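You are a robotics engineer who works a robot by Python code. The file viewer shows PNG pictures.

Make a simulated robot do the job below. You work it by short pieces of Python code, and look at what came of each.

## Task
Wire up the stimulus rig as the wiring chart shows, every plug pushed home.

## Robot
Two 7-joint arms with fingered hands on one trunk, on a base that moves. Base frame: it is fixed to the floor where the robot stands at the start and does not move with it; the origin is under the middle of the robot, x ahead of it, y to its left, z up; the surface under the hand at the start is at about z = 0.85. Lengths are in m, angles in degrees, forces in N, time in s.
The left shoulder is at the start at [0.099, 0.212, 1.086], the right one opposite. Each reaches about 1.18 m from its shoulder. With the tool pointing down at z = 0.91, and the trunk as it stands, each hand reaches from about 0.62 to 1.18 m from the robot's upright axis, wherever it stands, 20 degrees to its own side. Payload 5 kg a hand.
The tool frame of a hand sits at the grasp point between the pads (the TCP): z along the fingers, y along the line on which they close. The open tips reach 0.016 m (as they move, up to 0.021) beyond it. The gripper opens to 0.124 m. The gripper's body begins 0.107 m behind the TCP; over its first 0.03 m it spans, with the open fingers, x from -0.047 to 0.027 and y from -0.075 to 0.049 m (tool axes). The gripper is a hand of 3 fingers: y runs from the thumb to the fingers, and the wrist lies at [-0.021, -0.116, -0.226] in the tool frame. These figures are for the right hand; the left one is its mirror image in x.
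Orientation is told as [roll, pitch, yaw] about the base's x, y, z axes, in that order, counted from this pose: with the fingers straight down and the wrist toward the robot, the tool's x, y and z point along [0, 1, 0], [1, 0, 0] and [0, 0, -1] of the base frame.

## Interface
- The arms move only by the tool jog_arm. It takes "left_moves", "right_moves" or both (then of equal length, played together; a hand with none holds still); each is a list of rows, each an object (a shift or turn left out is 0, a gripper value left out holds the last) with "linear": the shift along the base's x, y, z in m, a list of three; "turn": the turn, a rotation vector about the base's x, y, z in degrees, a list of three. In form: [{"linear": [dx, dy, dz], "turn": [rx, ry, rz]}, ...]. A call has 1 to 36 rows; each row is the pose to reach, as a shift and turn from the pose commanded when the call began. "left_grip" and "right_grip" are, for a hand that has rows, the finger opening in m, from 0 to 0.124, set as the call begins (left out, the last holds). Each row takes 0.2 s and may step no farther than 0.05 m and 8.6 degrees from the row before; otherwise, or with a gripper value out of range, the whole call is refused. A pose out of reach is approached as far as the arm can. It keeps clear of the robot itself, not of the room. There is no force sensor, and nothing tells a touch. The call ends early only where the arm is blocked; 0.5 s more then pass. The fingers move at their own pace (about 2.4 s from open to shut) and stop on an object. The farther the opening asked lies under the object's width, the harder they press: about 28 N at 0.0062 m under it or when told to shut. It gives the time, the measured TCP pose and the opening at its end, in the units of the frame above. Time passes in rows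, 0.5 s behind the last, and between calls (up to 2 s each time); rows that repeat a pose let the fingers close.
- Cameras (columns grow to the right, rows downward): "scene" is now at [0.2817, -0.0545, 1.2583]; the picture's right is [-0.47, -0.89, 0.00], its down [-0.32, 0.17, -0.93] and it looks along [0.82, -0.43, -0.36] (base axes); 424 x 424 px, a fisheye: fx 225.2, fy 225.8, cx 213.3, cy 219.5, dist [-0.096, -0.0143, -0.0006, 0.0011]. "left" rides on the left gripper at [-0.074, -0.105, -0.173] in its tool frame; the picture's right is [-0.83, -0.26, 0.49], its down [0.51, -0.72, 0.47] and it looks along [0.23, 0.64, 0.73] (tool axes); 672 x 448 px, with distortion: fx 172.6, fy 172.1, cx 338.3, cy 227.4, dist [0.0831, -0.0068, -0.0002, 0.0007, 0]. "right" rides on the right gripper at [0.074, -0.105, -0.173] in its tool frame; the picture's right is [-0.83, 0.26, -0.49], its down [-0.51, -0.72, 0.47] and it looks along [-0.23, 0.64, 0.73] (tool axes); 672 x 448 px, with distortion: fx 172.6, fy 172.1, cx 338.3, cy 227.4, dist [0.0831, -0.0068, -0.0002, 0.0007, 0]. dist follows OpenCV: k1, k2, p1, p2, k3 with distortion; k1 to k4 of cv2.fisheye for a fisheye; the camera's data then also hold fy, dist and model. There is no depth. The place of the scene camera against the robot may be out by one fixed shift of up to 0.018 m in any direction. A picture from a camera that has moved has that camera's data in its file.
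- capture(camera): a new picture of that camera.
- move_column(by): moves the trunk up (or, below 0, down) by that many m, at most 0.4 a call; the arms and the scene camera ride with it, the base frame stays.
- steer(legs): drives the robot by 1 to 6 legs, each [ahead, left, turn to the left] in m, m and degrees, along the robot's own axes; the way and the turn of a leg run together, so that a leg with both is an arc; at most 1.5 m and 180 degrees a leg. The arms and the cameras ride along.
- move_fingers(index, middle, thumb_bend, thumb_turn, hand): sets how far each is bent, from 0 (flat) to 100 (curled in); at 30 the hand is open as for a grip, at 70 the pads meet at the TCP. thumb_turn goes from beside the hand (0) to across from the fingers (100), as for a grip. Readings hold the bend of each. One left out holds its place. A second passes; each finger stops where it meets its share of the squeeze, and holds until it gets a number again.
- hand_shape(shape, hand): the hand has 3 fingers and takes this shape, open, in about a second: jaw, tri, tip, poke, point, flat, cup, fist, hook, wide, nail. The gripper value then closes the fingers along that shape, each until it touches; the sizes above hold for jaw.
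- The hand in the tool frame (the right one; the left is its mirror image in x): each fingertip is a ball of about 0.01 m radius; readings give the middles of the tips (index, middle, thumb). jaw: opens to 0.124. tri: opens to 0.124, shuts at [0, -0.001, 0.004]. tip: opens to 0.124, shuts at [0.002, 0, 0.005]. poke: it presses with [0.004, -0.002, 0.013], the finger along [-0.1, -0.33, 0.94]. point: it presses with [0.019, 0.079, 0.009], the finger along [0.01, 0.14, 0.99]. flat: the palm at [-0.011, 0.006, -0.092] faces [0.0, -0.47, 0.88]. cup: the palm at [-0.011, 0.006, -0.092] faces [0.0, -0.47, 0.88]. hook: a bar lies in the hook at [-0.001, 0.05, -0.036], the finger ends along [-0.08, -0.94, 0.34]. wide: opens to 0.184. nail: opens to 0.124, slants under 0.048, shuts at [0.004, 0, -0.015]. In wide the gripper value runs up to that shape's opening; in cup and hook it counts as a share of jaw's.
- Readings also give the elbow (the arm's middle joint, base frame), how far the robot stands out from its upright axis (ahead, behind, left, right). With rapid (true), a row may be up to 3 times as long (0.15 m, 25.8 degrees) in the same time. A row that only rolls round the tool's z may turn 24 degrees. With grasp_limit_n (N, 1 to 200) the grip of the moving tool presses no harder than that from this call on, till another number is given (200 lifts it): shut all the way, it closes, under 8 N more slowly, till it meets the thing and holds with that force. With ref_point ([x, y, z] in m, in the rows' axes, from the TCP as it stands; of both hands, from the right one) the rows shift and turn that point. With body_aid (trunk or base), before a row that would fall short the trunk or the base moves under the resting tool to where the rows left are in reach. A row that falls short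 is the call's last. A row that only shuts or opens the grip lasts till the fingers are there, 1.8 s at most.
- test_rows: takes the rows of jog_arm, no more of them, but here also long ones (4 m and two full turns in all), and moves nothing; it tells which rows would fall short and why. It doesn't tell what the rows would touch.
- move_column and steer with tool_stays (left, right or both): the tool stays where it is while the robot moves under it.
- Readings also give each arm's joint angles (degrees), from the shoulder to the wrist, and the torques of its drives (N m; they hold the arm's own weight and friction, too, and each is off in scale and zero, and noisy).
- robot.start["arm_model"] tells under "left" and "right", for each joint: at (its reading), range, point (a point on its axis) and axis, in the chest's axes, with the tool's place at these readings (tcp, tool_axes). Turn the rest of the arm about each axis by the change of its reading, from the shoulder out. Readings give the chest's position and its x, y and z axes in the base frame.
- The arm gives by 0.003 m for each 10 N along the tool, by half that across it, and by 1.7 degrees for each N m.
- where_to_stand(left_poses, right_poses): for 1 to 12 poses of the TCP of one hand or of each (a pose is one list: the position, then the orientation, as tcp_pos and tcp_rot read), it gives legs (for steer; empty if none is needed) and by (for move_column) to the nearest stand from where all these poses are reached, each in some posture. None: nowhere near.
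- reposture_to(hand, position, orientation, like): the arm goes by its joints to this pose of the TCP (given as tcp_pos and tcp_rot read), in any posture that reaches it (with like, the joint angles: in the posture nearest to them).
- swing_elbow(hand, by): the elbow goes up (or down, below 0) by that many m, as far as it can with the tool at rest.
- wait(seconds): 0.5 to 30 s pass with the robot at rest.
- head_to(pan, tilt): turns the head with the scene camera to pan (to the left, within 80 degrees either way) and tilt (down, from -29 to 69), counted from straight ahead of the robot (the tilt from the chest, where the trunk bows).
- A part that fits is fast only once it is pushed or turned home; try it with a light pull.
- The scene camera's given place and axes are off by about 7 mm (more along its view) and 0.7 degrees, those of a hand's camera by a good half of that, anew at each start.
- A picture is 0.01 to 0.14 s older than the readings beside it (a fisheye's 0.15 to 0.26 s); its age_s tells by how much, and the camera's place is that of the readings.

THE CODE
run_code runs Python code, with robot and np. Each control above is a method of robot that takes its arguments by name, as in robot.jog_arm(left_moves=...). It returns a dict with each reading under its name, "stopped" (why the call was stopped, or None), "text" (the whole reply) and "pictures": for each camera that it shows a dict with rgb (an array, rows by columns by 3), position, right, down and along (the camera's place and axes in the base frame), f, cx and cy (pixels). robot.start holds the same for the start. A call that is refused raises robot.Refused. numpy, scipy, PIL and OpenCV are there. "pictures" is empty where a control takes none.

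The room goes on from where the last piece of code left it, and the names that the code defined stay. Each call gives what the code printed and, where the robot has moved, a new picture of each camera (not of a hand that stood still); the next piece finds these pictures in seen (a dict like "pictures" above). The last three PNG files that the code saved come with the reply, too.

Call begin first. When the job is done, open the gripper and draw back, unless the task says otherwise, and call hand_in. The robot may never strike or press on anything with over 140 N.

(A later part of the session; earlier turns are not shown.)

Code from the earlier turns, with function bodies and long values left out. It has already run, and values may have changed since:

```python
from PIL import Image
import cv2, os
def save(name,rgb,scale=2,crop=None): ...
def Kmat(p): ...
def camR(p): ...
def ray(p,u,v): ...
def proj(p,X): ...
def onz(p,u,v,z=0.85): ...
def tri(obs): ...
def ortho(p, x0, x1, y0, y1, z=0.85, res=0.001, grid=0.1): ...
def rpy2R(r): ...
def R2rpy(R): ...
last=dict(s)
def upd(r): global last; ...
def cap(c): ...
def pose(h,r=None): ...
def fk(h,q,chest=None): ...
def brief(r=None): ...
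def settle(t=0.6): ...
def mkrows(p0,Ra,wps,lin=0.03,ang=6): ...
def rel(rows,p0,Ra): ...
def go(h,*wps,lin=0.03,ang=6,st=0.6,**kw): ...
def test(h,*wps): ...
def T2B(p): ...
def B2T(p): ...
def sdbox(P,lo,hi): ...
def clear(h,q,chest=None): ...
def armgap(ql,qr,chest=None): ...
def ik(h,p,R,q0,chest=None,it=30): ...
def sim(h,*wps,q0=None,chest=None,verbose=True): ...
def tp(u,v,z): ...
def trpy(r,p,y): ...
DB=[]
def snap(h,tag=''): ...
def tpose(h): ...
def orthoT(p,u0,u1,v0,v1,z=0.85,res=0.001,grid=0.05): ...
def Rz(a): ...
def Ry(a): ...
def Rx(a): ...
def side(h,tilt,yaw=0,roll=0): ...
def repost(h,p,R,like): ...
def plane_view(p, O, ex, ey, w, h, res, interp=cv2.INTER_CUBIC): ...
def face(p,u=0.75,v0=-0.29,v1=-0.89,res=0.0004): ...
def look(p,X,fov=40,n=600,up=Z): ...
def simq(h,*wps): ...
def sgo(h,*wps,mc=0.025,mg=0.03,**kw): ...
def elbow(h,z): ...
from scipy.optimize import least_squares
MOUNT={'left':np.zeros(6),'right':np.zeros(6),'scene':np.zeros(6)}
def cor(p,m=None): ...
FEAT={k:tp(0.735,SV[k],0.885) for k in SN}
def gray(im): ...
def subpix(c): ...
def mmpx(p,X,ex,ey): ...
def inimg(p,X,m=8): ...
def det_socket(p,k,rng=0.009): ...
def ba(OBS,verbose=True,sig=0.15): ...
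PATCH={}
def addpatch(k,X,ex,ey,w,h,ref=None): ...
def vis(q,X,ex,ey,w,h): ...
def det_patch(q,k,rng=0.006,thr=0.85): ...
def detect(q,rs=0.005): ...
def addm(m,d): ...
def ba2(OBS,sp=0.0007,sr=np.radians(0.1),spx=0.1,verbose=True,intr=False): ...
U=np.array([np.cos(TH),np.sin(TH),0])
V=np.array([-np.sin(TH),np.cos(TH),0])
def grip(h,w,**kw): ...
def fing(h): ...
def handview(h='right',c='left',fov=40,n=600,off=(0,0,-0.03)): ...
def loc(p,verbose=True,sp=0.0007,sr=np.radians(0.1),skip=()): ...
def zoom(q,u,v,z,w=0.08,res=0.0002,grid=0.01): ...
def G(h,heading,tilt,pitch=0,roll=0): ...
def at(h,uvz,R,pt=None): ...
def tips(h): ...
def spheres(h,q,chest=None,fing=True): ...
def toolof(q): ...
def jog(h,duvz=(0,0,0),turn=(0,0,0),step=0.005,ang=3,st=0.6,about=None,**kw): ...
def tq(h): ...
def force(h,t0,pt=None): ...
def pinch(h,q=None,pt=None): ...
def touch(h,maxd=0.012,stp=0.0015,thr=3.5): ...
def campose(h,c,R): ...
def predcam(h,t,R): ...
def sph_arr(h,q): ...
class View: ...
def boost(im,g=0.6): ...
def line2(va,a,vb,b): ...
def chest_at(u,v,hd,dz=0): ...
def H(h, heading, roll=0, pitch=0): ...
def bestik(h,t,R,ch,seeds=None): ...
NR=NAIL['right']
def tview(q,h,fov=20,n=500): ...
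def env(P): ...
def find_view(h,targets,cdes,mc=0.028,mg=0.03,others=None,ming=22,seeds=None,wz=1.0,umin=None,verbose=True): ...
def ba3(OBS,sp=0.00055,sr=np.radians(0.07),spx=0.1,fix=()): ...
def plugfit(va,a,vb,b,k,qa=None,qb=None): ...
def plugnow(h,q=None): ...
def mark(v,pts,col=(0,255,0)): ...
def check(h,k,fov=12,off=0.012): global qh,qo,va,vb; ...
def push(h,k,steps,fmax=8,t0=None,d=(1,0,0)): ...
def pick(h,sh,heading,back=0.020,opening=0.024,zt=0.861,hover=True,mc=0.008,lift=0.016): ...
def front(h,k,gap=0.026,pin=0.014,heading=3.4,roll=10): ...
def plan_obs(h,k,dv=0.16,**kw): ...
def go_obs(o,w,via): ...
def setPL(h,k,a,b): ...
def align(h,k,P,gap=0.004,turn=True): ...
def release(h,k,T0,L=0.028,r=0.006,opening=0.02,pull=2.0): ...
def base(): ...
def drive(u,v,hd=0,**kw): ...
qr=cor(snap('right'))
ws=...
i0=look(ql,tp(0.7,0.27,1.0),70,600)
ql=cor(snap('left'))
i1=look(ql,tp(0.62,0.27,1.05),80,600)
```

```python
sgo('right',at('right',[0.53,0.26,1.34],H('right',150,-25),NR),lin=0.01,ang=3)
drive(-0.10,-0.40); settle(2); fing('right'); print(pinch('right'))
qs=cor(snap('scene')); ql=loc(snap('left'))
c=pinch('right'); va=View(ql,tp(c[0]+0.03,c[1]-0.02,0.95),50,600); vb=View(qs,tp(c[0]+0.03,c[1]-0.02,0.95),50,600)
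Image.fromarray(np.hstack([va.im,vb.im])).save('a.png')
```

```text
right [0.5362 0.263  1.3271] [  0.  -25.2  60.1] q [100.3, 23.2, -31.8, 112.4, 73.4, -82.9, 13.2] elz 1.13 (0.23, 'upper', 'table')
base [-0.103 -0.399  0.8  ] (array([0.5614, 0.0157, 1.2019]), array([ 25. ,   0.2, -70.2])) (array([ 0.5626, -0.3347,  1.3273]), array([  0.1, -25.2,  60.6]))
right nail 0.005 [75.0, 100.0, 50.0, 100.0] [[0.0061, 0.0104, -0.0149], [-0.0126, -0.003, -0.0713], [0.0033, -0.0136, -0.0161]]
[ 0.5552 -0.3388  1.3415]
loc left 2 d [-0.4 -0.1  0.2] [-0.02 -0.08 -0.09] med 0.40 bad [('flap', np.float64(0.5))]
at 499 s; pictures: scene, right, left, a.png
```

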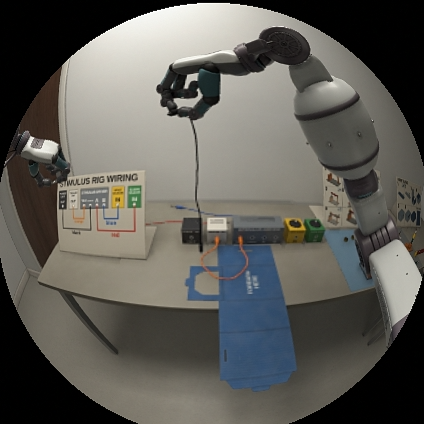

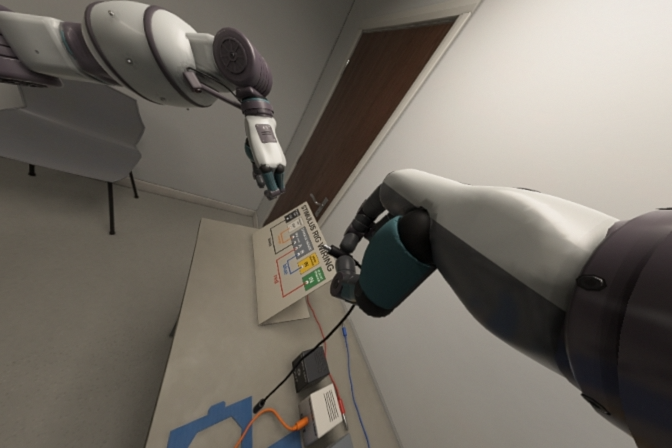

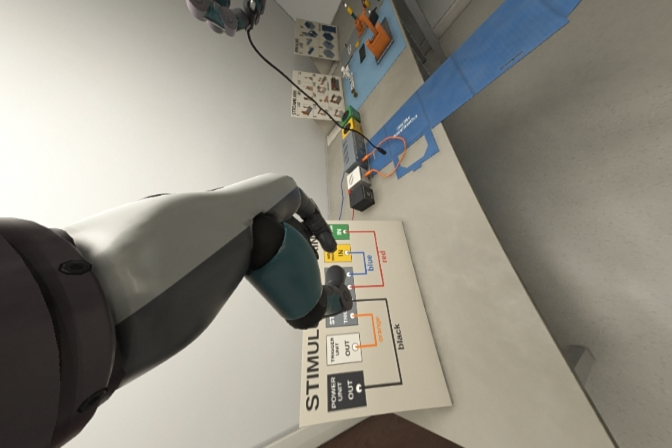

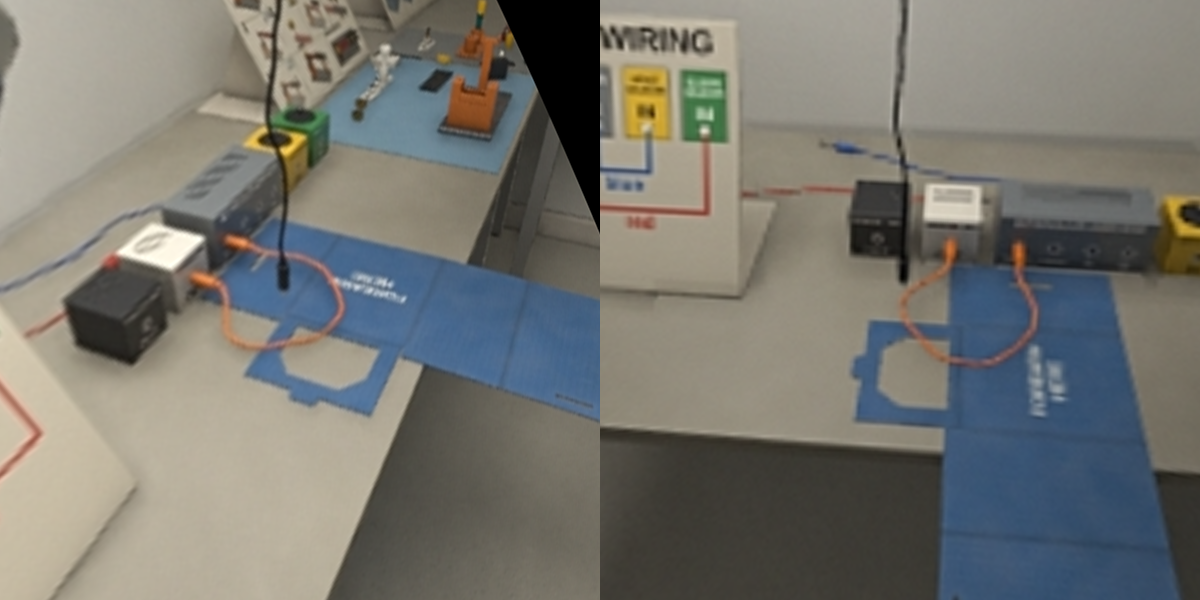

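```python
X,e=tri([va.obs(283,290),vb.obs(304,283)]); print(B2T(X),e, B2T(X)-pinch('right'))
ws=[at('right',[0.66,-0.30,1.335],H('right',100,-20),NR),at('right',[0.67,-0.29,1.29],H('right',90,-10),NR),at('right',[0.57,-0.30,1.21],H('right',80,0),NR),at('right',[0.54,-0.36,1.08],H('right',50,5),NR),at('right',[0.58,-0.47,0.96],H('right',15,10),NR),at('right',[0.68,-0.549,0.895],H('right',0,20),NR)]
sim('right',*ws); test('right',*ws)
```

```text
[ 0.6036 -0.3614  0.9541] [array([-0.2, -0. ]), array([-0.1,  0.2])] [ 0.0484 -0.0226 -0.3874]
 sim err 0.0000 clear (0.231, 'upper', 'stuff') gap (0.235, 'palm', 'cam') q [ 112.   14.  -50.  103.   36. -103.   51.] elbow [ 0.32 -0.76  1.21]
 sim err 0.0000 clear (0.249, 'knuckle', 'chart') gap (0.19, 'palm', 'cam') q [ 112.   10.  -52.   97.   37. -111.   58.] elbow [ 0.33 -0.73  1.21]
 sim err 0.0000 clear (0.246, 'knuckle', 'chart') gap (0.163, 'knuckle', 'cam') q [ 120.   18.  -68.  108.   59. -114.   88.] elbow [ 0.31 -0.78  1.26]
 sim err 0.0000 clear (0.238, 'knuckle', 'table') gap (0.153, 'knuckle', 'cam') q [ 122.   23.  -87.  114.   71. -113.  126.] elbow [ 0.29 -0.82  1.27]
 sim err 0.0000 clear (0.113, 'knuckle', 'table') gap (0.199, 'knuckle', 'cam') q [ 112.   31.  -89.  108.   71. -114.  149.] elbow [ 0.26 -0.88  1.19]
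 sim err 0.0000 clear (0.04, 'knuckle', 'table') gap (0.273, 'upper', 'upper') q [ 106.   36.  -86.   91.   71. -102.  145.] elbow [ 0.23 -0.91  1.16]
every row is in reach
right fingertips at the last pose, as now bent (base frame): [[0.578, -0.666, 0.89], [0.559, -0.669, 0.948], [0.579, -0.643, 0.9]]
at 499 s; pictures: scene
```

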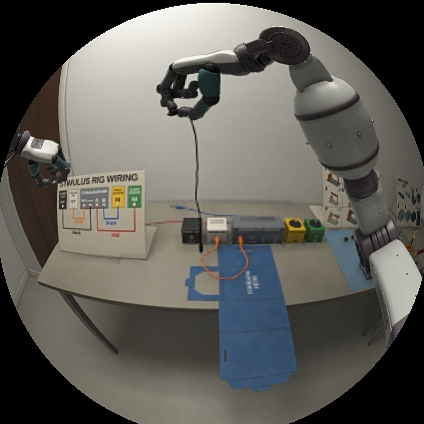

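```python
ws=[at('right',[0.675,-0.215,1.31],H('right',95,-20),NR)]
sgo('right',*ws,lin=0.012,ang=3,st=2.0)
sgo('right',at('right',[0.67,-0.215,1.25],H('right',90,-12),NR),at('right',[0.58,-0.23,1.17],H('right',85,-5),NR),at('right',[0.54,-0.30,1.08],H('right',65,0),NR),lin=0.012,ang=3); fing('right')
ql=loc(snap('left'))
Image.fromarray(orthoT(ql,0.46,0.80,-0.65,-0.15,z=0.855,res=0.0005)).save('a.png')
```

```text
right [ 0.6809 -0.2184  1.2959] [ -0.2 -20.2   5. ] q [119.7, 8.7, -63.3, 95.1, 37.0, -99.3, 63.9] elz 1.2662 (0.249, 'knuckle', 'chart')
  resid right [ 0.0005 -0.0002  0.0021] [-0.032  -0.2213  0.1998]
right [ 0.5378 -0.3035  1.0624] [ -0.1   0.2 -25.2] q [133.0, 17.0, -98.0, 113.5, 70.3, -100.2, 119.8] elz 1.349 (0.237, 'knuckle', 'chart')
right nail 0.005 [75.0, 100.0, 50.0, 100.0] [[0.0061, 0.0104, -0.0149], [-0.0126, -0.003, -0.0713], [0.0033, -0.0136, -0.0161]]
loc: only 1
at 512 s; pictures: scene, right, a.png
```

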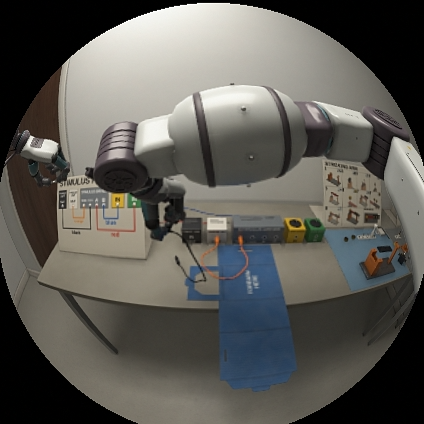

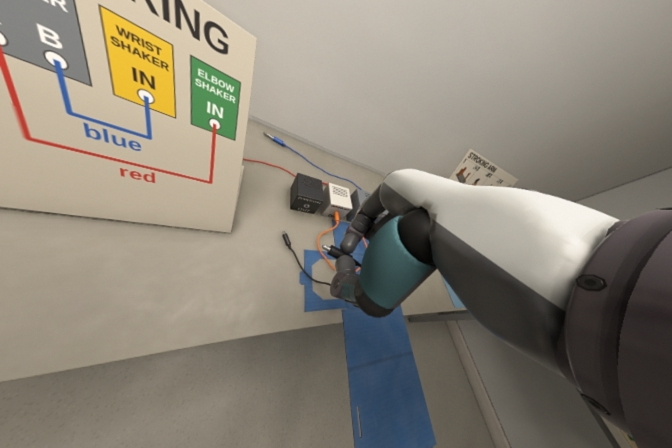

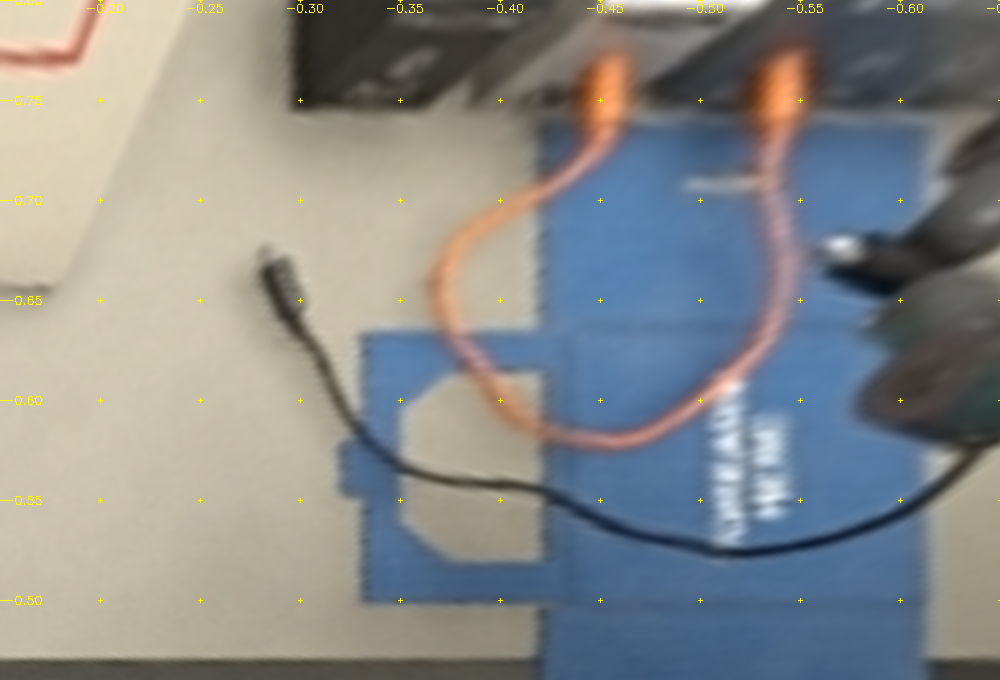

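```python
PL={'tip':np.array([0.033,-0.003,-0.0085]),'base':np.array([0.0235,-0.0025,-0.0085])}
wf=front('right','POWER',gap=0.028,roll=20)
sgo('right',at('right',[0.57,-0.47,0.96],H('right',20,10),NR),(wf[0]+T2B([-0.02,0,0.02]),wf[1]),wf,lin=0.012,ang=3,mc=0.01); fing('right')
qr=loc(snap('right'))
Image.fromarray(np.hstack([tview(qr,'right',20,600),look(qr,FEAT['POWER']-U*0.05,50,600,up=U)])).save('a.png')
w,via=plan_obs('right','POWER'); sim('left',via,w[:2])
```

```text
right [ 0.687  -0.547   0.8745] [  0.4  20.1 -93.1] q [116.8, 34.5, -101.2, 89.1, 80.3, -92.6, 149.4] elz 1.2139 (0.035, 'knuckle', 'table')
right nail 0.005 [75.0, 100.0, 50.0, 100.0] [[0.0061, 0.0104, -0.0149], [-0.0126, -0.003, -0.0713], [0.0033, -0.0136, -0.0161]]
loc: only 1
view cam [ 0.688 -0.342  0.952] cost 0.0020 clear 0.027 gap 0.029 q [ 91.  27. -69.  80.  69. -20. -62.] elz 1.04 uv [[397.0, 133.0], [414.0, 74.0]] tcp [ 0.864 -0.456  0.947] [ 57. -14. -93.]
 sim err 0.0000 clear (0.071, 'knuckle', 'chart') gap (0.109, 'knuckle', 'fore') q [ 74.  38. -40. 101.  70. -40. -68.] elbow [0.28 0.04 0.98]
 sim err 0.0000 clear (0.027, 'knuckle', 'boxes') gap (0.034, 'palm', 'cam') q [ 79.  20. -47.  80.  65. -33. -75.] elbow [ 0.33 -0.11  0.96]
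at 520 s; pictures: scene, right, a.png
```

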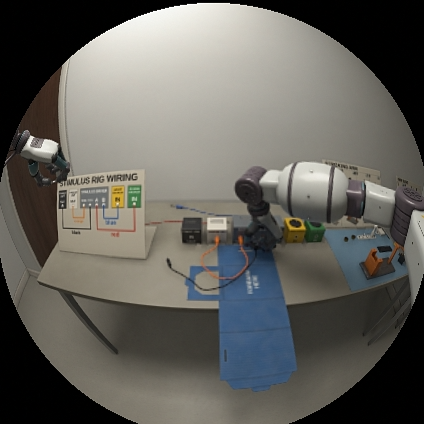

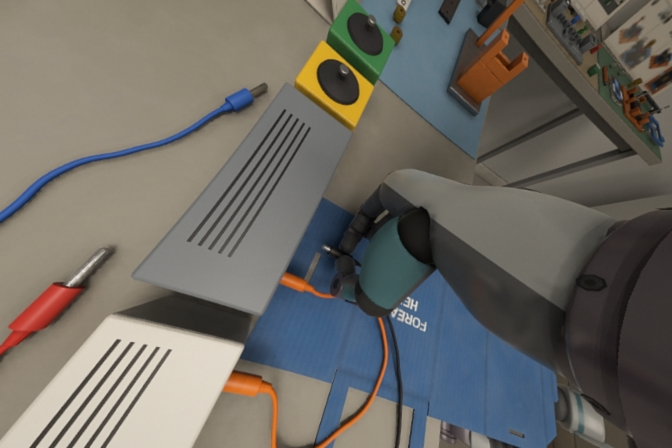

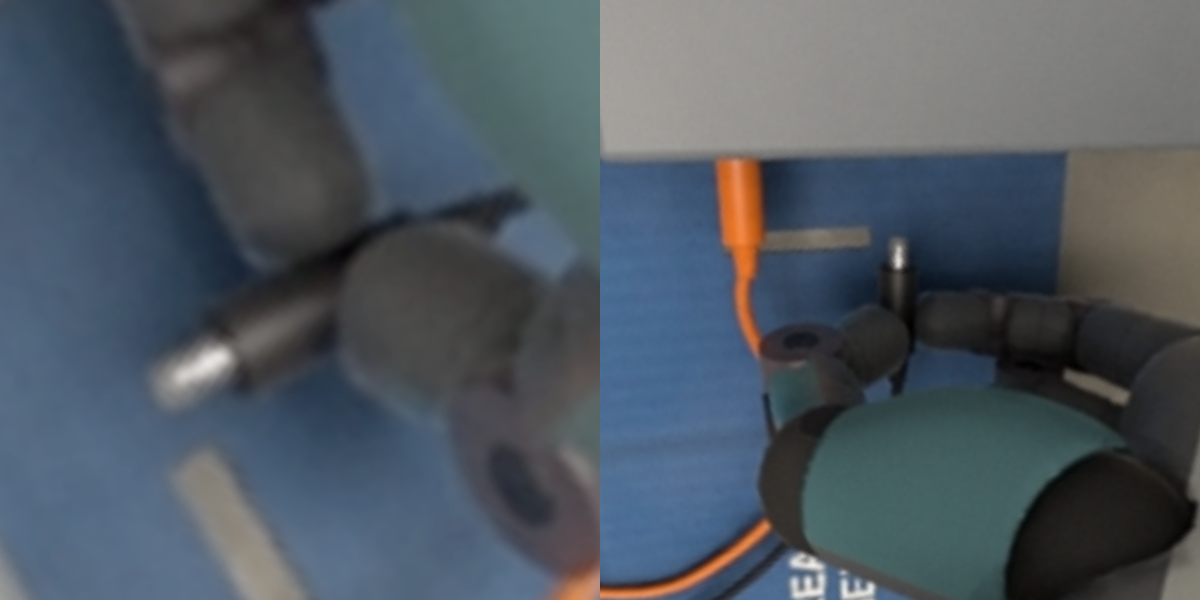

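```python
PATCH['ventR2']=dict(PATCH['ventL']); PATCH['ventR2']['T']=np.ascontiguousarray(PATCH['ventL']['T'][:,::-1])
vc=0.5*(B2T(FEAT['TRIG'])[1]+B2T(FEAT['B'])[1]); a=B2T(FEAT['ventL']); FEAT['ventR2']=tp(a[0],2*vc-a[1],a[2]); print(B2T(FEAT['ventR2']))
del PATCH['ventR']
for k in('tuvent','puvent'):
    T=PATCH[k]['T']; n=T.shape[1]; m=48
    for sfx,sl,off in(('L',slice(0,m),1),('R',slice(n-m,n),-1)):
        PATCH[k+sfx]=dict(PATCH[k]); PATCH[k+sfx]['T']=np.ascontiguousarray(T[:,sl]); PATCH[k+sfx]['w']=m*0.0005; FEAT[k+sfx]=FEAT[k]+V*off*(n-m)/2*0.0005
    del PATCH[k]
qr=loc(DB[-1]); print([k for k,_ in detect(cor(DB[-1]))])
sgo('left',via); qv,_=ik('left',*via,w[2]); elbow('left',fk('left',qv)[2][3][2])
sgo('left',w[:2],mc=0.02,mg=0.02,lin=0.02)
grip('right',0.0,grasp_limit_n=22); fing('right')
check('right','POWER',fov=18,off=0.024)
```

```text
[ 0.8001 -0.6311  0.9279]
loc right 3 d [-0.4 -2.2  1.4] [-0.01 -0.04  0.01] med 0.05 bad []
['ventL', 'ventR2', 'tuventR']
  resid left [-0.0005 -0.0021  0.0003] [-0.1787  0.0219  0.1661]
left [ 0.7744 -0.3141  1.0262] [ 56.7 -14.  -92.8] q [74.1, 37.7, -39.8, 100.8, 70.2, -39.5, -68.9] elz 0.9864 (0.07, 'knuckle', 'chart')
left [ 0.8635 -0.4568  0.9464] [ 56.8 -14.1 -92.7] q [90.6, 26.5, -68.5, 79.4, 69.3, -19.7, -62.4] elz 1.0423 (0.028, 'knuckle', 'boxes')
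right nail 0.0029 [74.0, 100.0, 52.0, 100.0] [[0.0061, 0.011, -0.0133], [-0.0126, -0.003, -0.0713], [0.0015, -0.0128, -0.0165]]
loc: only 1
loc: only 0
own cam: tip [-28.6   1.3   2.4] base [-38.1   1.4   2.2] | reading: tip [-27.6  -0.4   2.1]
at 532 s; pictures: scene, left, a.png
```

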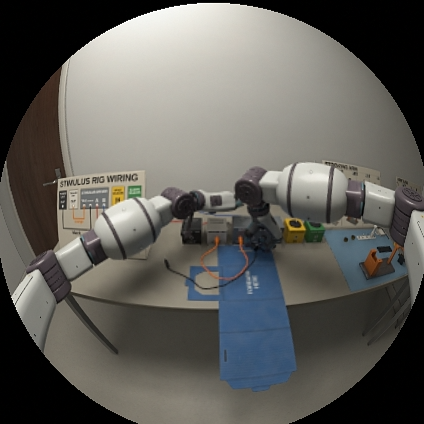

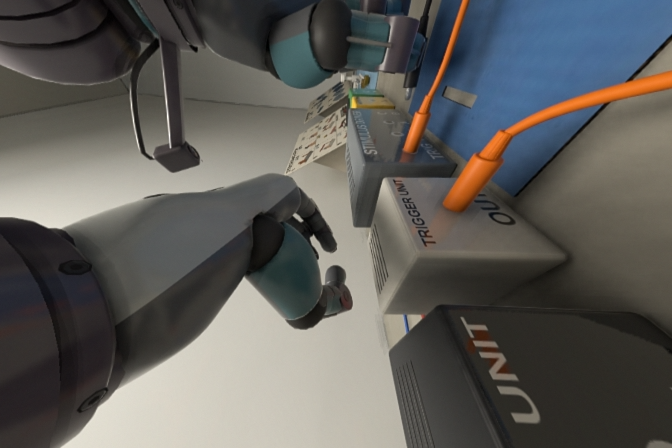

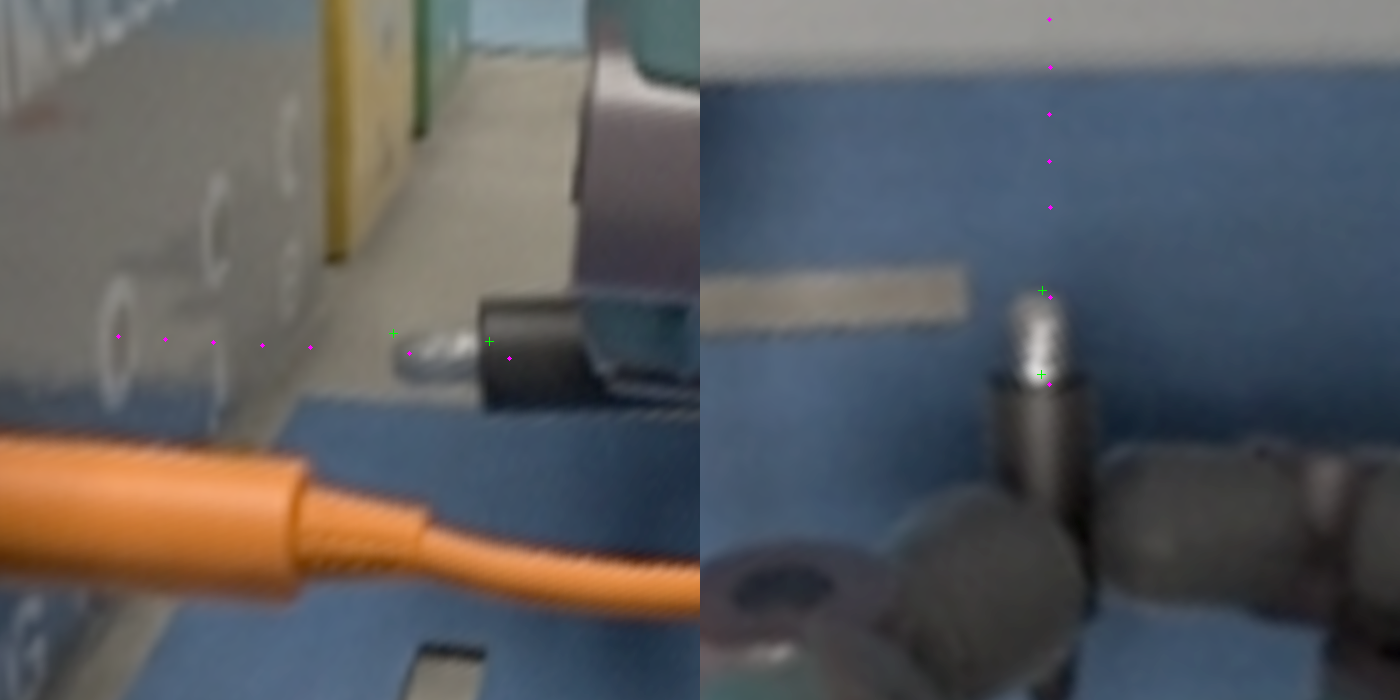

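```python
def loc(p,verbose=True,sp=0.0007,sr=np.radians(0.09),skip=(),extra=()):
    q=cor(p); obs=[(k,FEAT[k],uv) for k,uv in detect(q) if k not in skip]+[('man',X,np.array(uv)) for X,uv in extra]
    if len(obs)<1:
        if verbose: print('loc: none')
        q['n']=0; q['raw']=p; return q
    m=MOUNT[p['cam']]; S=np.array([sp]*3+[sr]*3); X=[o[1] for o in obs]; uv=np.array([o[2] for o in obs])
    f=lambda d:np.r_[(proj(cor(p,addm(m,d)),X)-uv).ravel()/0.1,d/S]
    s0=least_squares(f,np.zeros(6),loss='soft_l1',f_scale=2.5,x_scale=0.001)
    sol=least_squares(f,s0.x,loss='cauchy',f_scale=2.5,x_scale=0.001)
    r=np.linalg.norm(f(sol.x)[:-6].reshape(-1,2),axis=1)*0.1
    if verbose: print('loc',p['cam'],[o[0] for o in obs] if len(obs)<5 else len(obs),'d',(sol.x[:3]*1000).round(1),np.degrees(sol.x[3:]).round(2),'med %.2f'%np.median(r),'bad',[(o[0],round(float(x),1)) for o,x in zip(obs,r) if x>0.4])
    q=cor(p,addm(m,sol.x)); q['n']=len(obs); q['raw']=p; return q
# right end of the slot as a mark of its own
P_=PATCH['slot']; n=P_['T'].shape[1]; m=44
PATCH['slotR']=dict(P_); PATCH['slotR']['T']=np.ascontiguousarray(P_['T'][:,n-m:]); PATCH['slotR']['w']=m*0.0005; FEAT['slotR']=FEAT['slot']-V*(n-m)/2*0.0005
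del PATCH['slot']
pr,pl=DB[-2],DB[-1]
qh=loc(pr); qo=loc(pl,extra=[(FEAT['POWER'],va.obs(119,342)[1:])])
P=plugfit(va,[(393,359),(485,355)],vb,[(340,288),(342,382)],'POWER',qo,qh)
save('a.png',pr['rgb'],1.5)
```

```text
loc right ['ventR2'] d [-0.  -0.9 -0.5] [ 0.05 -0.01  0.01] med 0.01 bad []
loc left ['man'] d [-0.4 -0.   0.1] [-0.   -0.03 -0.01] med 0.01 bad []
  rel socket mm [-28.4   0.2  -0.1] [array([ 0. , -0.1]), array([-0.1, -0. ])]
  rel socket mm [-38.2   0.4   1.2] [array([-0., -1.]), array([-0.6, -0.1])]
len 9.9 heading -1.2 pitch -7.3
at 532 s; pictures: a.png
```

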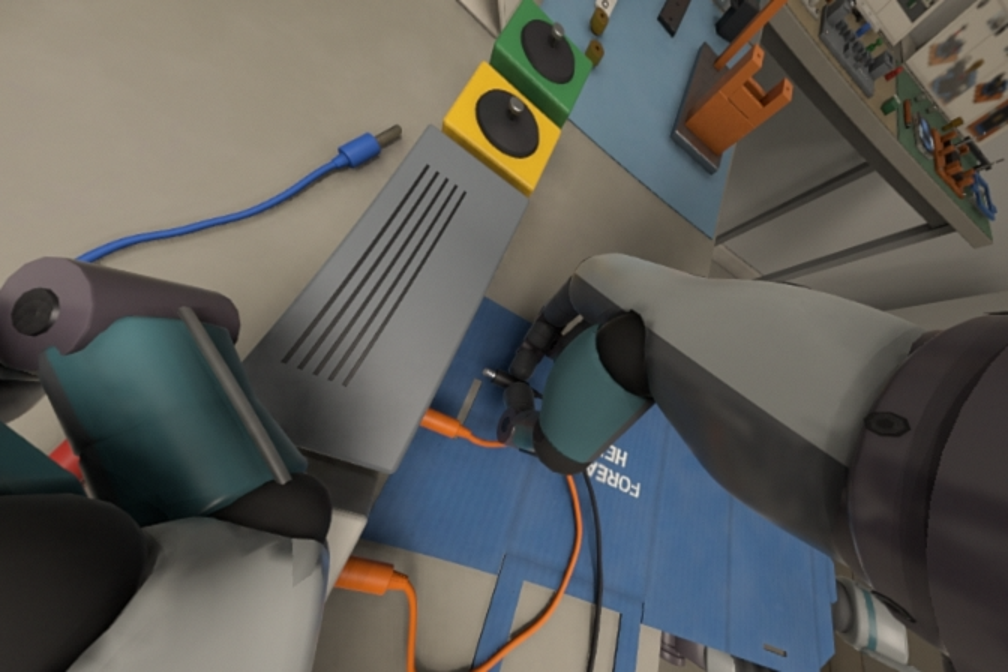

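```python
def hp(G,s=10): return G-cv2.GaussianBlur(G,(0,0),s,borderType=cv2.BORDER_REFLECT)
def det_patch(q,k,rng=0.004,thr=0.75,dbg=False):
    P=PATCH[k];X=FEAT[k];res=0.0005
    if not vis(q,X,P['ex'],P['ey'],P['w'],P['h']): return None
    mm=mmpx(q,X,P['ex'],P['ey'])
    if mm>4.5: return None
    T=P['T']; sg=0.45*np.sqrt(max(mm**2-P['mm']**2,0))*1e-3/res
    if sg>0.3: T=cv2.GaussianBlur(T,(0,0),sg)
    G=gray(plane_view(q,X,P['ex'],P['ey'],P['w']+2*rng,P['h']+2*rng,res))
    o=subpix(cv2.matchTemplate(hp(np.log(G+10)),hp(np.log(T+10)),cv2.TM_CCOEFF_NORMED))
    if dbg: print(k,mm,o)
    if o is None or o[2]<thr: return None
    return proj(q,X+P['ex']*o[0]*res+P['ey']*o[1]*res)[0],mm,o[2]
for k in PATCH: det_patch(cor(pr),k,dbg=True)
qh=loc(pr)
P=plugfit(va,[(393,359),(485,355)],vb,[(340,288),(342,376)],'POWER',qo,qh)
Image.fromarray(orthoT(qh,0.73,0.85,-0.70,-0.46,z=0.928,res=0.00025,grid=0.02)).save('a.png')
```

```text
ventL 0.6819743565876795 (np.float32(-4.3775277), np.float32(1.4874525), 0.8996208906173706)
ventR2 1.0972431554629638 (np.float32(-2.8724847), np.float32(1.6532402), 0.9516440629959106)
tuventR 0.5674953994087372 None
slotR 1.3251714301657362 None
loc right ['ventL', 'ventR2'] d [-0.3 -2.1  1.3] [ 0.03 -0.01 -0.02] med 0.03 bad []
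  rel socket mm [-28.   -1.1  -0.6] [array([-0. ,  0.1]), array([0.1, 0. ])]
  rel socket mm [-37.5  -1.1   0.5] [array([-0. , -0.1]), array([-0.1, -0. ])]
len 9.5 heading -0.4 pitch -6.4
at 532 s; pictures: a.png
```

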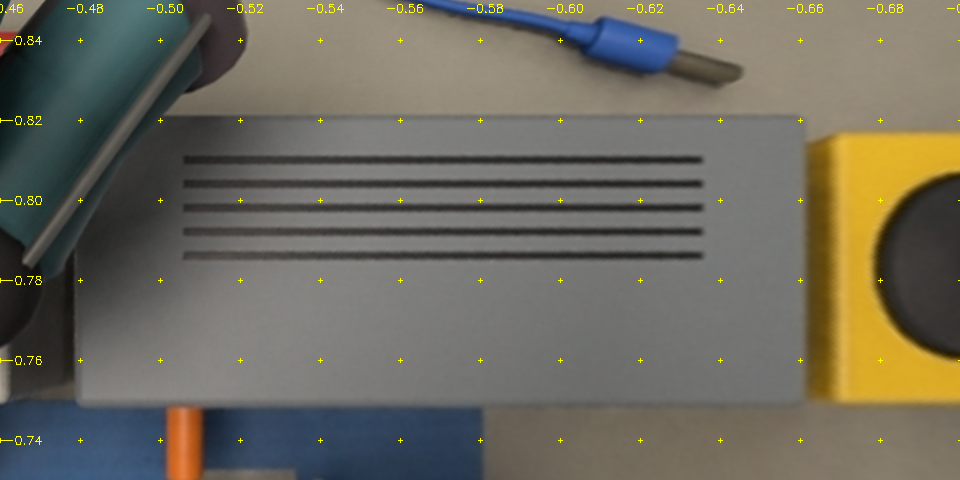

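```python
t,R=toolof(qh); PL['tip']=(P[0]-t)@R; PL['base']=(P[1]-t)@R+np.array([0,0,0.0003]); print(PL)
def check(h,k,fov=12,off=0.012,sock=None):
    global qh,qo,va,vb
    o='left' if h=='right' else 'right'
    qh=loc(snap(h)); qo=loc(snap(o)); a,b=plugnow(h,qh); S=FEAT[k]
    print('own cam: tip',(B2T(a-S)*1000).round(1),'base',(B2T(b-S)*1000).round(1),'| reading: tip',(B2T(plugnow(h)[0]-S)*1000).round(1))
    va=View(qo,S-U*off,fov,700); vb=View(qh,S-U*(off+0.012),22 if off<0.03 else 26,700,up=U)
    ia=mark(va,[a,b]); ib=mark(vb,[a,b])
    for v,im in((va,ia),(vb,ib)):
        for p in v.px(np.array([S-U*x for x in(0,0.005,0.01,0.015,0.02,0.03,0.04,0.05,0.06)])): cv2.circle(im,(int(round(p[0])),int(round(p[1]))),2,(255,0,255),-1)
    Image.fromarray(np.hstack([ia,ib])).save('a.png')
jog('right',(0,0.0011,0.0006),turn=(0,-4,0),about=plugnow('right')[0],st=0)
jog('right',(0.023,0,0),step=0.004,st=1.0); print(armgap(last['left_joint angles'],last['right_joint angles']))
check('right','POWER',fov=14)
```

```text
{'tip': array([ 0.0326, -0.002 , -0.0066]), 'base': array([ 0.0231, -0.002 , -0.0075])}
(0.031, 'palm', 'cam')
loc right ['ventL', 'ventR2'] d [ 0.  -1.1  1.6] [ 0.04  0.   -0.04] med 0.03 bad []
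loc left ['tuout', 'tuventL', 'tuventR'] d [-0.8 -0.2  0. ] [ 0.01 -0.01  0.01] med 0.03 bad []
own cam: tip [-5.3  0.8 -0.8] base [-14.9   1.   -0.6] | reading: tip [-3.4  1.1  0.5]
at 536 s; pictures: scene, right, a.png
```

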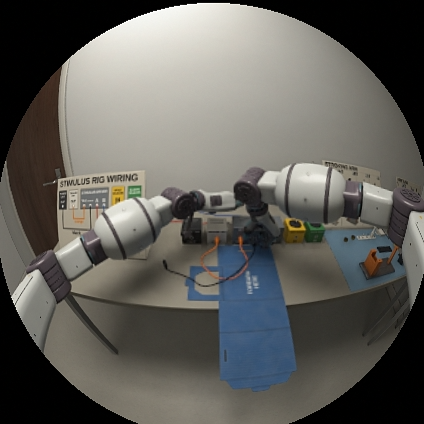

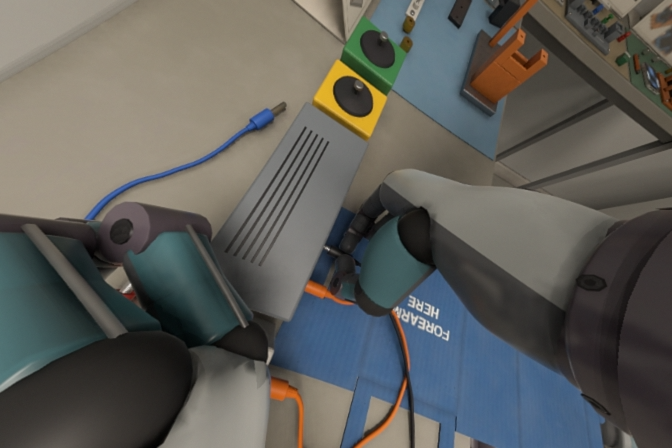

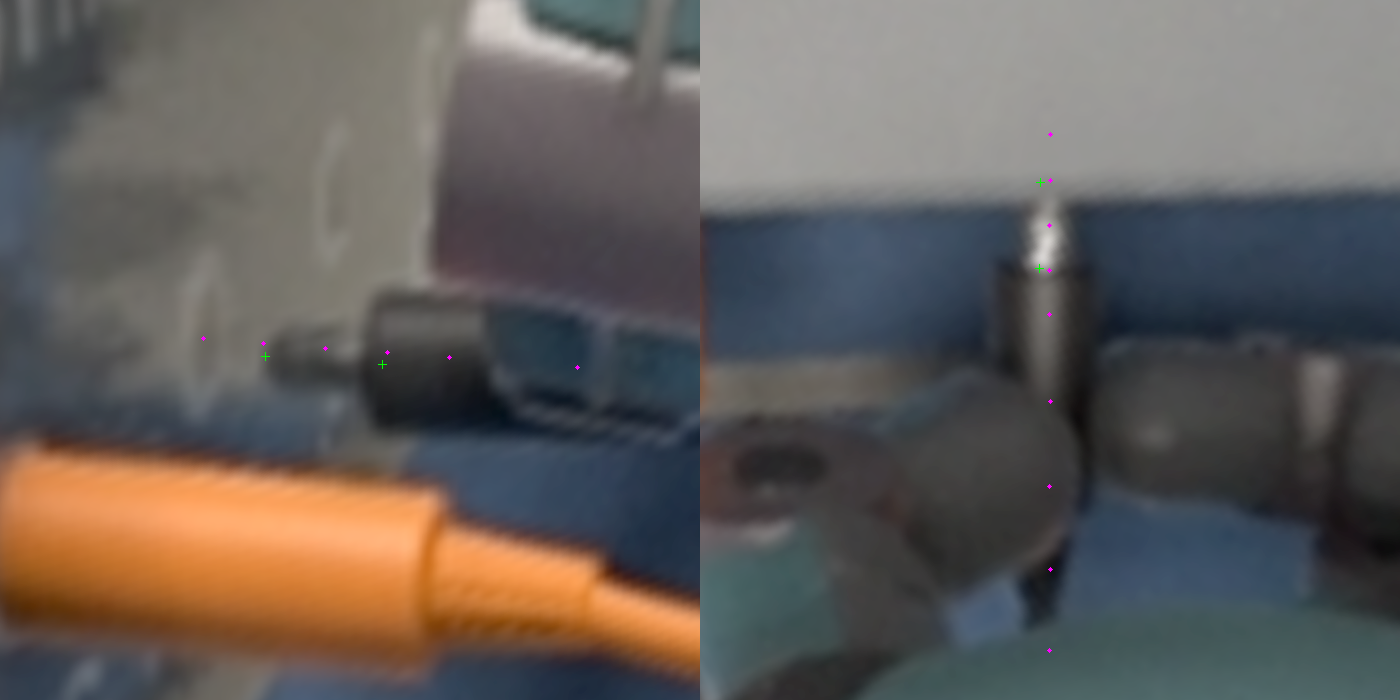

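```python
def push2(h,k,steps,fmax=8,t0=None,e0=None,gain=0.5,stop_base=None):
    t0=tq(h) if t0 is None else t0
    def err():
        q=loc(snap(h),False); a,b=plugnow(h,q)
        if q['n']<2: a2,b2=plugnow(h); a=(a+a2)/2;b=(b+b2)/2
        return B2T(a-FEAT[k]),B2T(b-FEAT[k]),q['n']
    a,b,n=err()
    for x in steps:
        e=a if a[0]<0.002 else b
        c=np.clip(-gain*e[1:],-0.001,0.001)
        jog(h,(x,c[0],c[1]),step=0.0025,st=0.6); F=force(h,t0); a,b,n=err()
        print('  tip',(a*1000).round(1),'base',(b*1000).round(1),n,'F',F.round(1),'w',last[h+'_grip_width'])
        if np.linalg.norm(F)>fmax or (stop_base is not None and b[0]>stop_base): break
    return t0
T0=push2('right','POWER',[0.002]*5,fmax=6); check('right','POWER',fov=14)
```

```text
tip [-3.4 -0.2 -0.9] base [-12.9  -0.   -0.8] 2 F [ 0.1 -0.1 -0.2] w 0.0035
  tip [-1.3 -0.1  0.1] base [-10.8   0.1   0.2] 3 F [-0.7 -0.5  0.3] w 0.0035
  tip [0.5 0.2 0.4] base [-9.   0.3  0.5] 3 F [0.1 0.  0. ] w 0.0035
  tip [1.6 0.3 0.5] base [-7.9  0.5  0.6] 3 F [-3.2 -0.   0.2] w 0.0035
  tip [2.8 0.3 0.5] base [-6.7  0.5  0.7] 3 F [-4.9 -0.9 -0. ] w 0.0031
loc right ['txt2', 'ventL', 'ventR2'] d [ 0.2 -0.2  1.4] [ 0.11 -0.17  0.11] med 0.04 bad []
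loc left ['tuout', 'tuventL', 'tuventR'] d [-0.8 -0.2  0.1] [-0.04  0.01 -0.02] med 0.09 bad []
own cam: tip [2.8 0.3 0.5] base [-6.7  0.5  0.7] | reading: tip [ 2.9 -0.1  1.3]
at 541 s; pictures: scene, right, a.png
```

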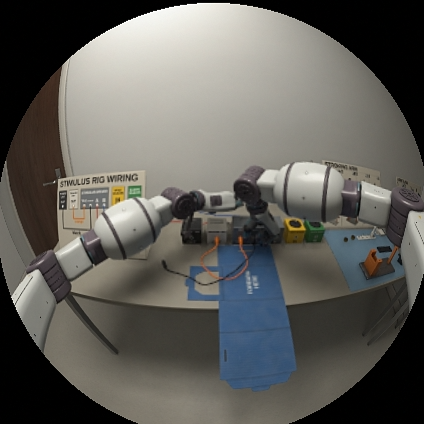

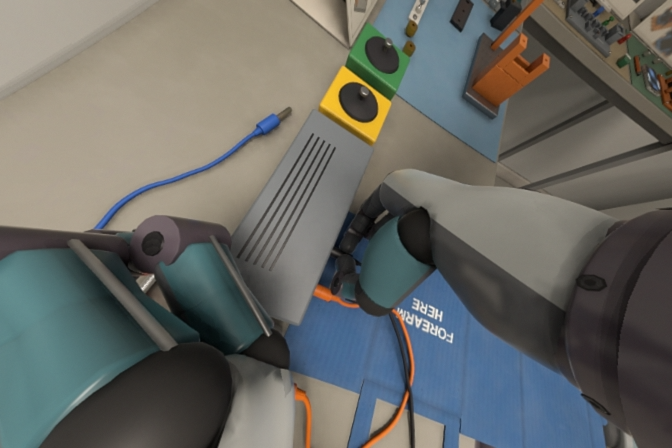

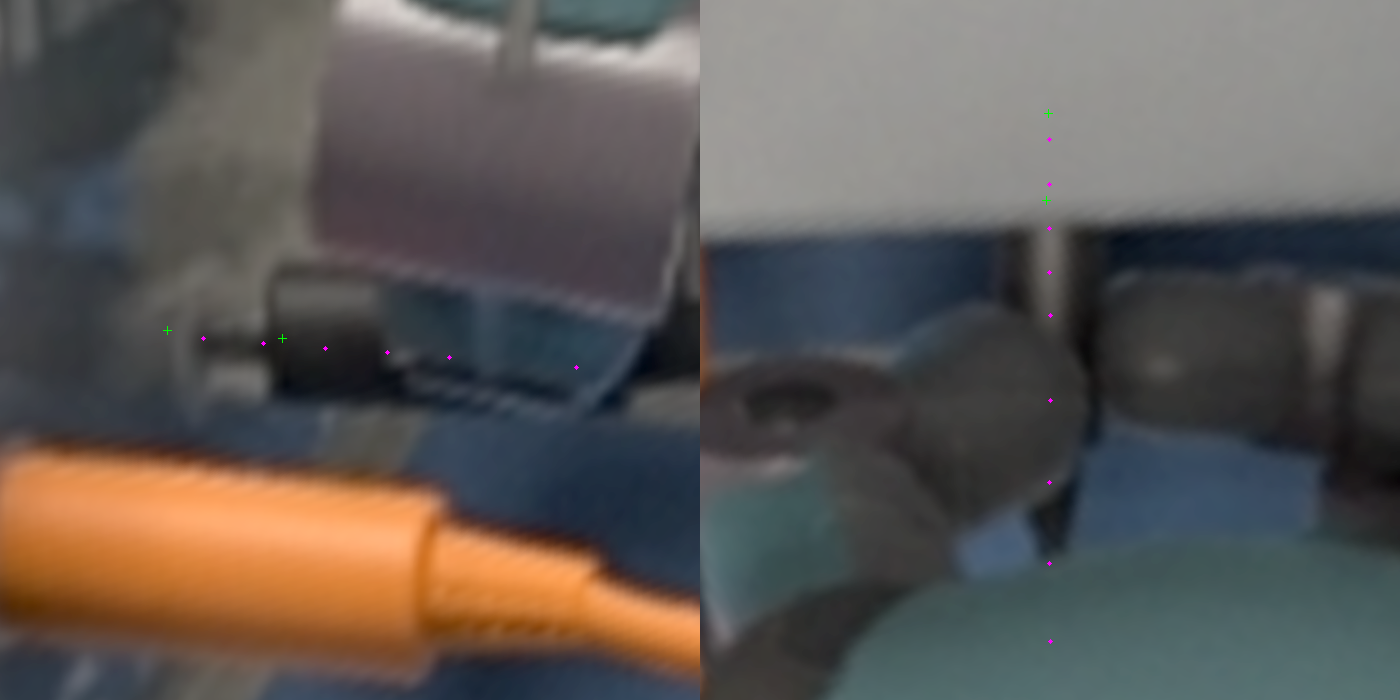

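```python
push2('right','POWER',[0.002]*8,fmax=14,t0=T0,stop_base=0.0035); check('right','POWER',fov=14)
```

```text
tip [ 4.8 -0.4  1.1] base [-4.7 -0.2  1.2] 1 F [-6.7 -0.1  0.6] w 0.0031
  tip [ 5.7 -1.4 -0.5] base [-3.8 -1.2 -0.4] 1 F [-9.5 -0.7 -0.3] w 0.003
  tip [7.5 0.3 0.1] base [-2.   0.4  0.2] 1 F [-9.9 -1.6 -0.2] w 0.0033
  tip [10.2 -0.1  0.5] base [0.7 0.1 0.7] 1 F [-8.6 -0.5  0.6] w 0.0032
  tip [11.9 -0.8 -0.2] base [ 2.4 -0.6 -0.1] 1 F [-9.2  0.1  0.8] w 0.0033
  tip [12.   0.4 -0.3] base [ 2.5  0.6 -0.2] 1 F [-14.3  -0.8   0.5] w 0.0033
loc right ['ventR2'] d [-1.1  0.2  0. ] [-0.01 -0.04 -0.02] med 0.02 bad []
loc left ['tuout', 'tuventL', 'tuventR'] d [-0.1  0.2  0.2] [0.   0.04 0.1 ] med 0.15 bad [('tuventR', 0.7)]
own cam: tip [11.6  1.1  0.1] base [2.1 1.2 0.2] | reading: tip [12.5 -0.3 -0.8]
at 548 s; pictures: scene, right, a.png
```

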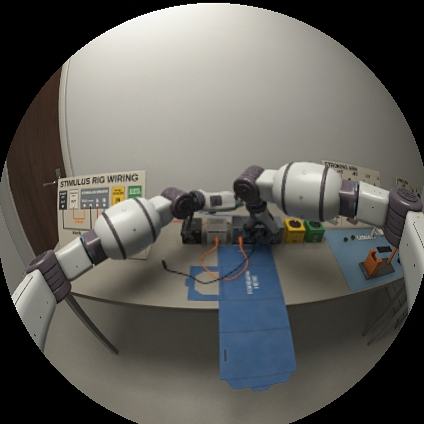

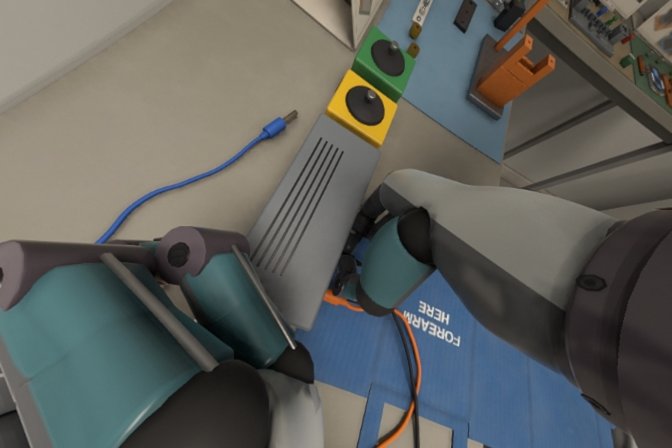

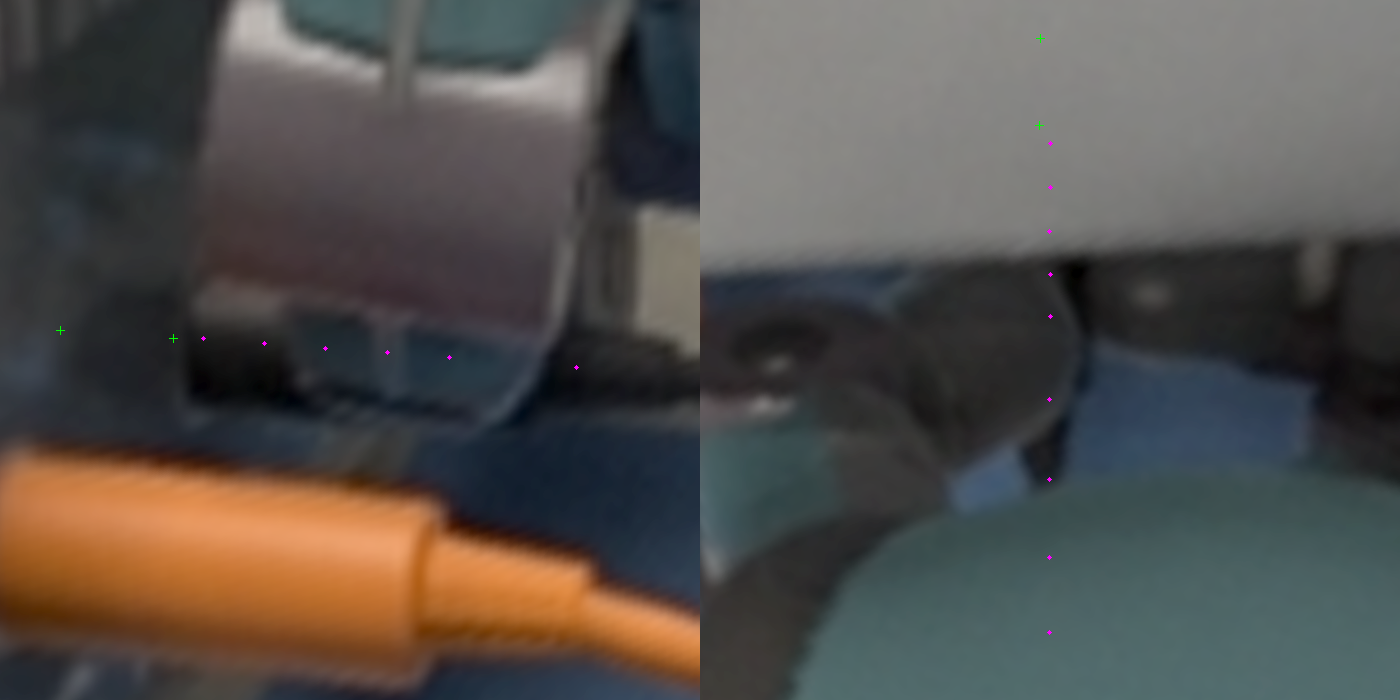

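```python
release('right','POWER',T0,opening=0.019)
```

```text
[ 3.  -0.1 -0.7] [-12.1  -0.4   1. ]
[ 2.8 -0.1 -0.4] [-6.2 -0.3 -0.1]
[ 1.6  0.6 -1.2] [-2.6  0.5  1.9]
[ 1.3  0.7 -1.3] [-0.9  0.3  2.4]
[ 0.   0.5 -0.6] [1.6 0.7 1.6]
[-1.4  1.2  0.2] [3.2 0.7 1.8]
right nail 0.0197 [72.0, 93.0, 50.0, 100.0] [[0.0051, 0.0193, -0.014], [-0.013, -0.0039, -0.0574], [0.0031, -0.0214, -0.0165]]
loc left ['tuout', 'tuventL', 'tuventR'] d [ 0.7  0.2 -0.2] [0.02 0.07 0.17] med 0.16 bad [('tuventR', 0.8)]
at 559 s; pictures: scene, right, a.png
```

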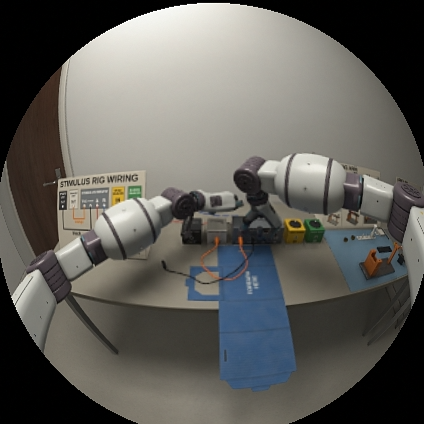

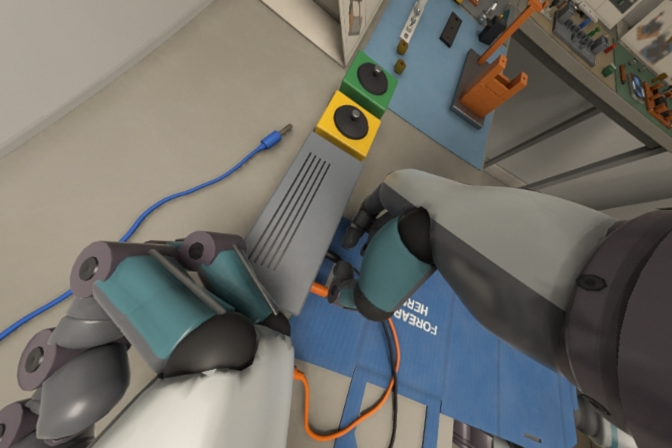

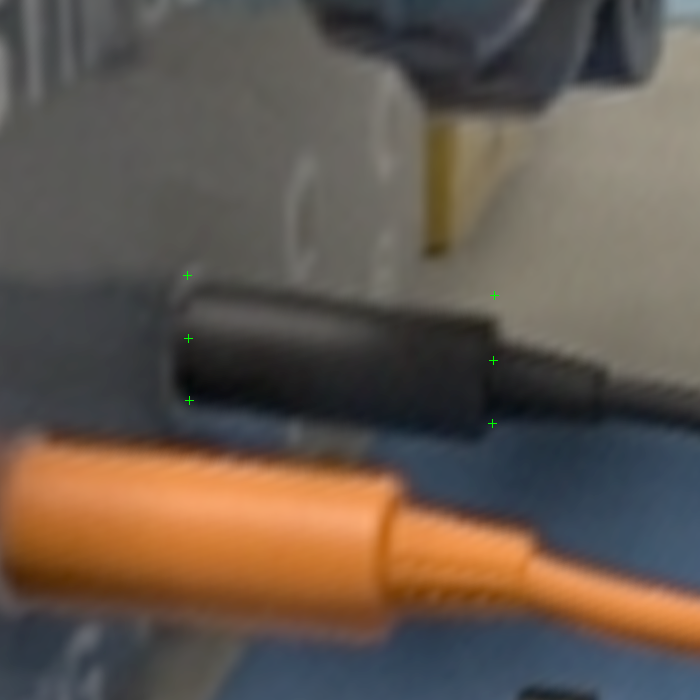

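```python
sgo('left',via,mc=0.02,mg=0.015,lin=0.02); ql=loc(snap('left'))
sgo('left',(tp(0.60,-0.14,1.10),side('left',25,-30)))
sgo('right',at('right',[0.66,-0.58,1.0],H('right',20,10),NR),at('right',[0.62,-0.66,1.08],H('right',100,0),NR),(tp(0.60,-0.76,1.14),side('right',25,-20)),mc=-0.01)
drive(-0.09,-0.58)
ql=loc(snap('left'))
Image.fromarray(orthoT(ql,0.46,0.80,-0.65,-0.15,z=0.855,res=0.0005)).save('a.png')
```

```text
resid left [0.0019 0.0015 0.001 ] [ 0.2686 -0.2741 -0.0843]
left [ 0.7726 -0.3181  1.0255] [ 56.5 -14.5 -92.5] q [89.1, 46.6, -63.4, 100.9, 73.8, -24.4, -58.9] elz 1.0813 (0.073, 'knuckle', 'chart')
loc left ['PU', 'puout', 'puventL'] d [ 0.2  0.  -0.4] [0.05 0.03 0.11] med 0.10 bad [('puventL', 1.0)]
  resid left [-0.0022  0.0023 -0.0002] [0.1876 0.0692 0.1   ]
left [ 0.6025 -0.1419  1.1002] [ 25.   -0.2 -60.1] q [98.5, 64.3, -56.2, 119.6, 74.8, -67.5, -15.5] elz 1.1754 (0.174, 'knuckle', 'chart')
  resid right [ 0.0018  0.0013 -0.0024] [-0.1861 -0.124   0.0998]
right [ 0.5985 -0.7616  1.1424] [-24.8  -0.1  69.9] q [133.8, 77.2, -94.1, 111.8, 102.0, -56.2, -43.5] elz 1.2733 (0.275, 'knuckle', 'stuff')
base [-0.085 -0.583  0.6  ] (array([ 0.6138, -0.3235,  1.1005]), array([ 25.1,  -0.2, -60.2])) (array([ 0.6119, -0.9443,  1.1415]), array([-24.8,  -0.1,  69.9]))
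loc left 7 d [-0.2  1.2  1.6] [-0.04 -0.01 -0.02] med 0.24 bad [('flap2', 1.3)]
at 576 s; pictures: scene, right, left, a.png
```

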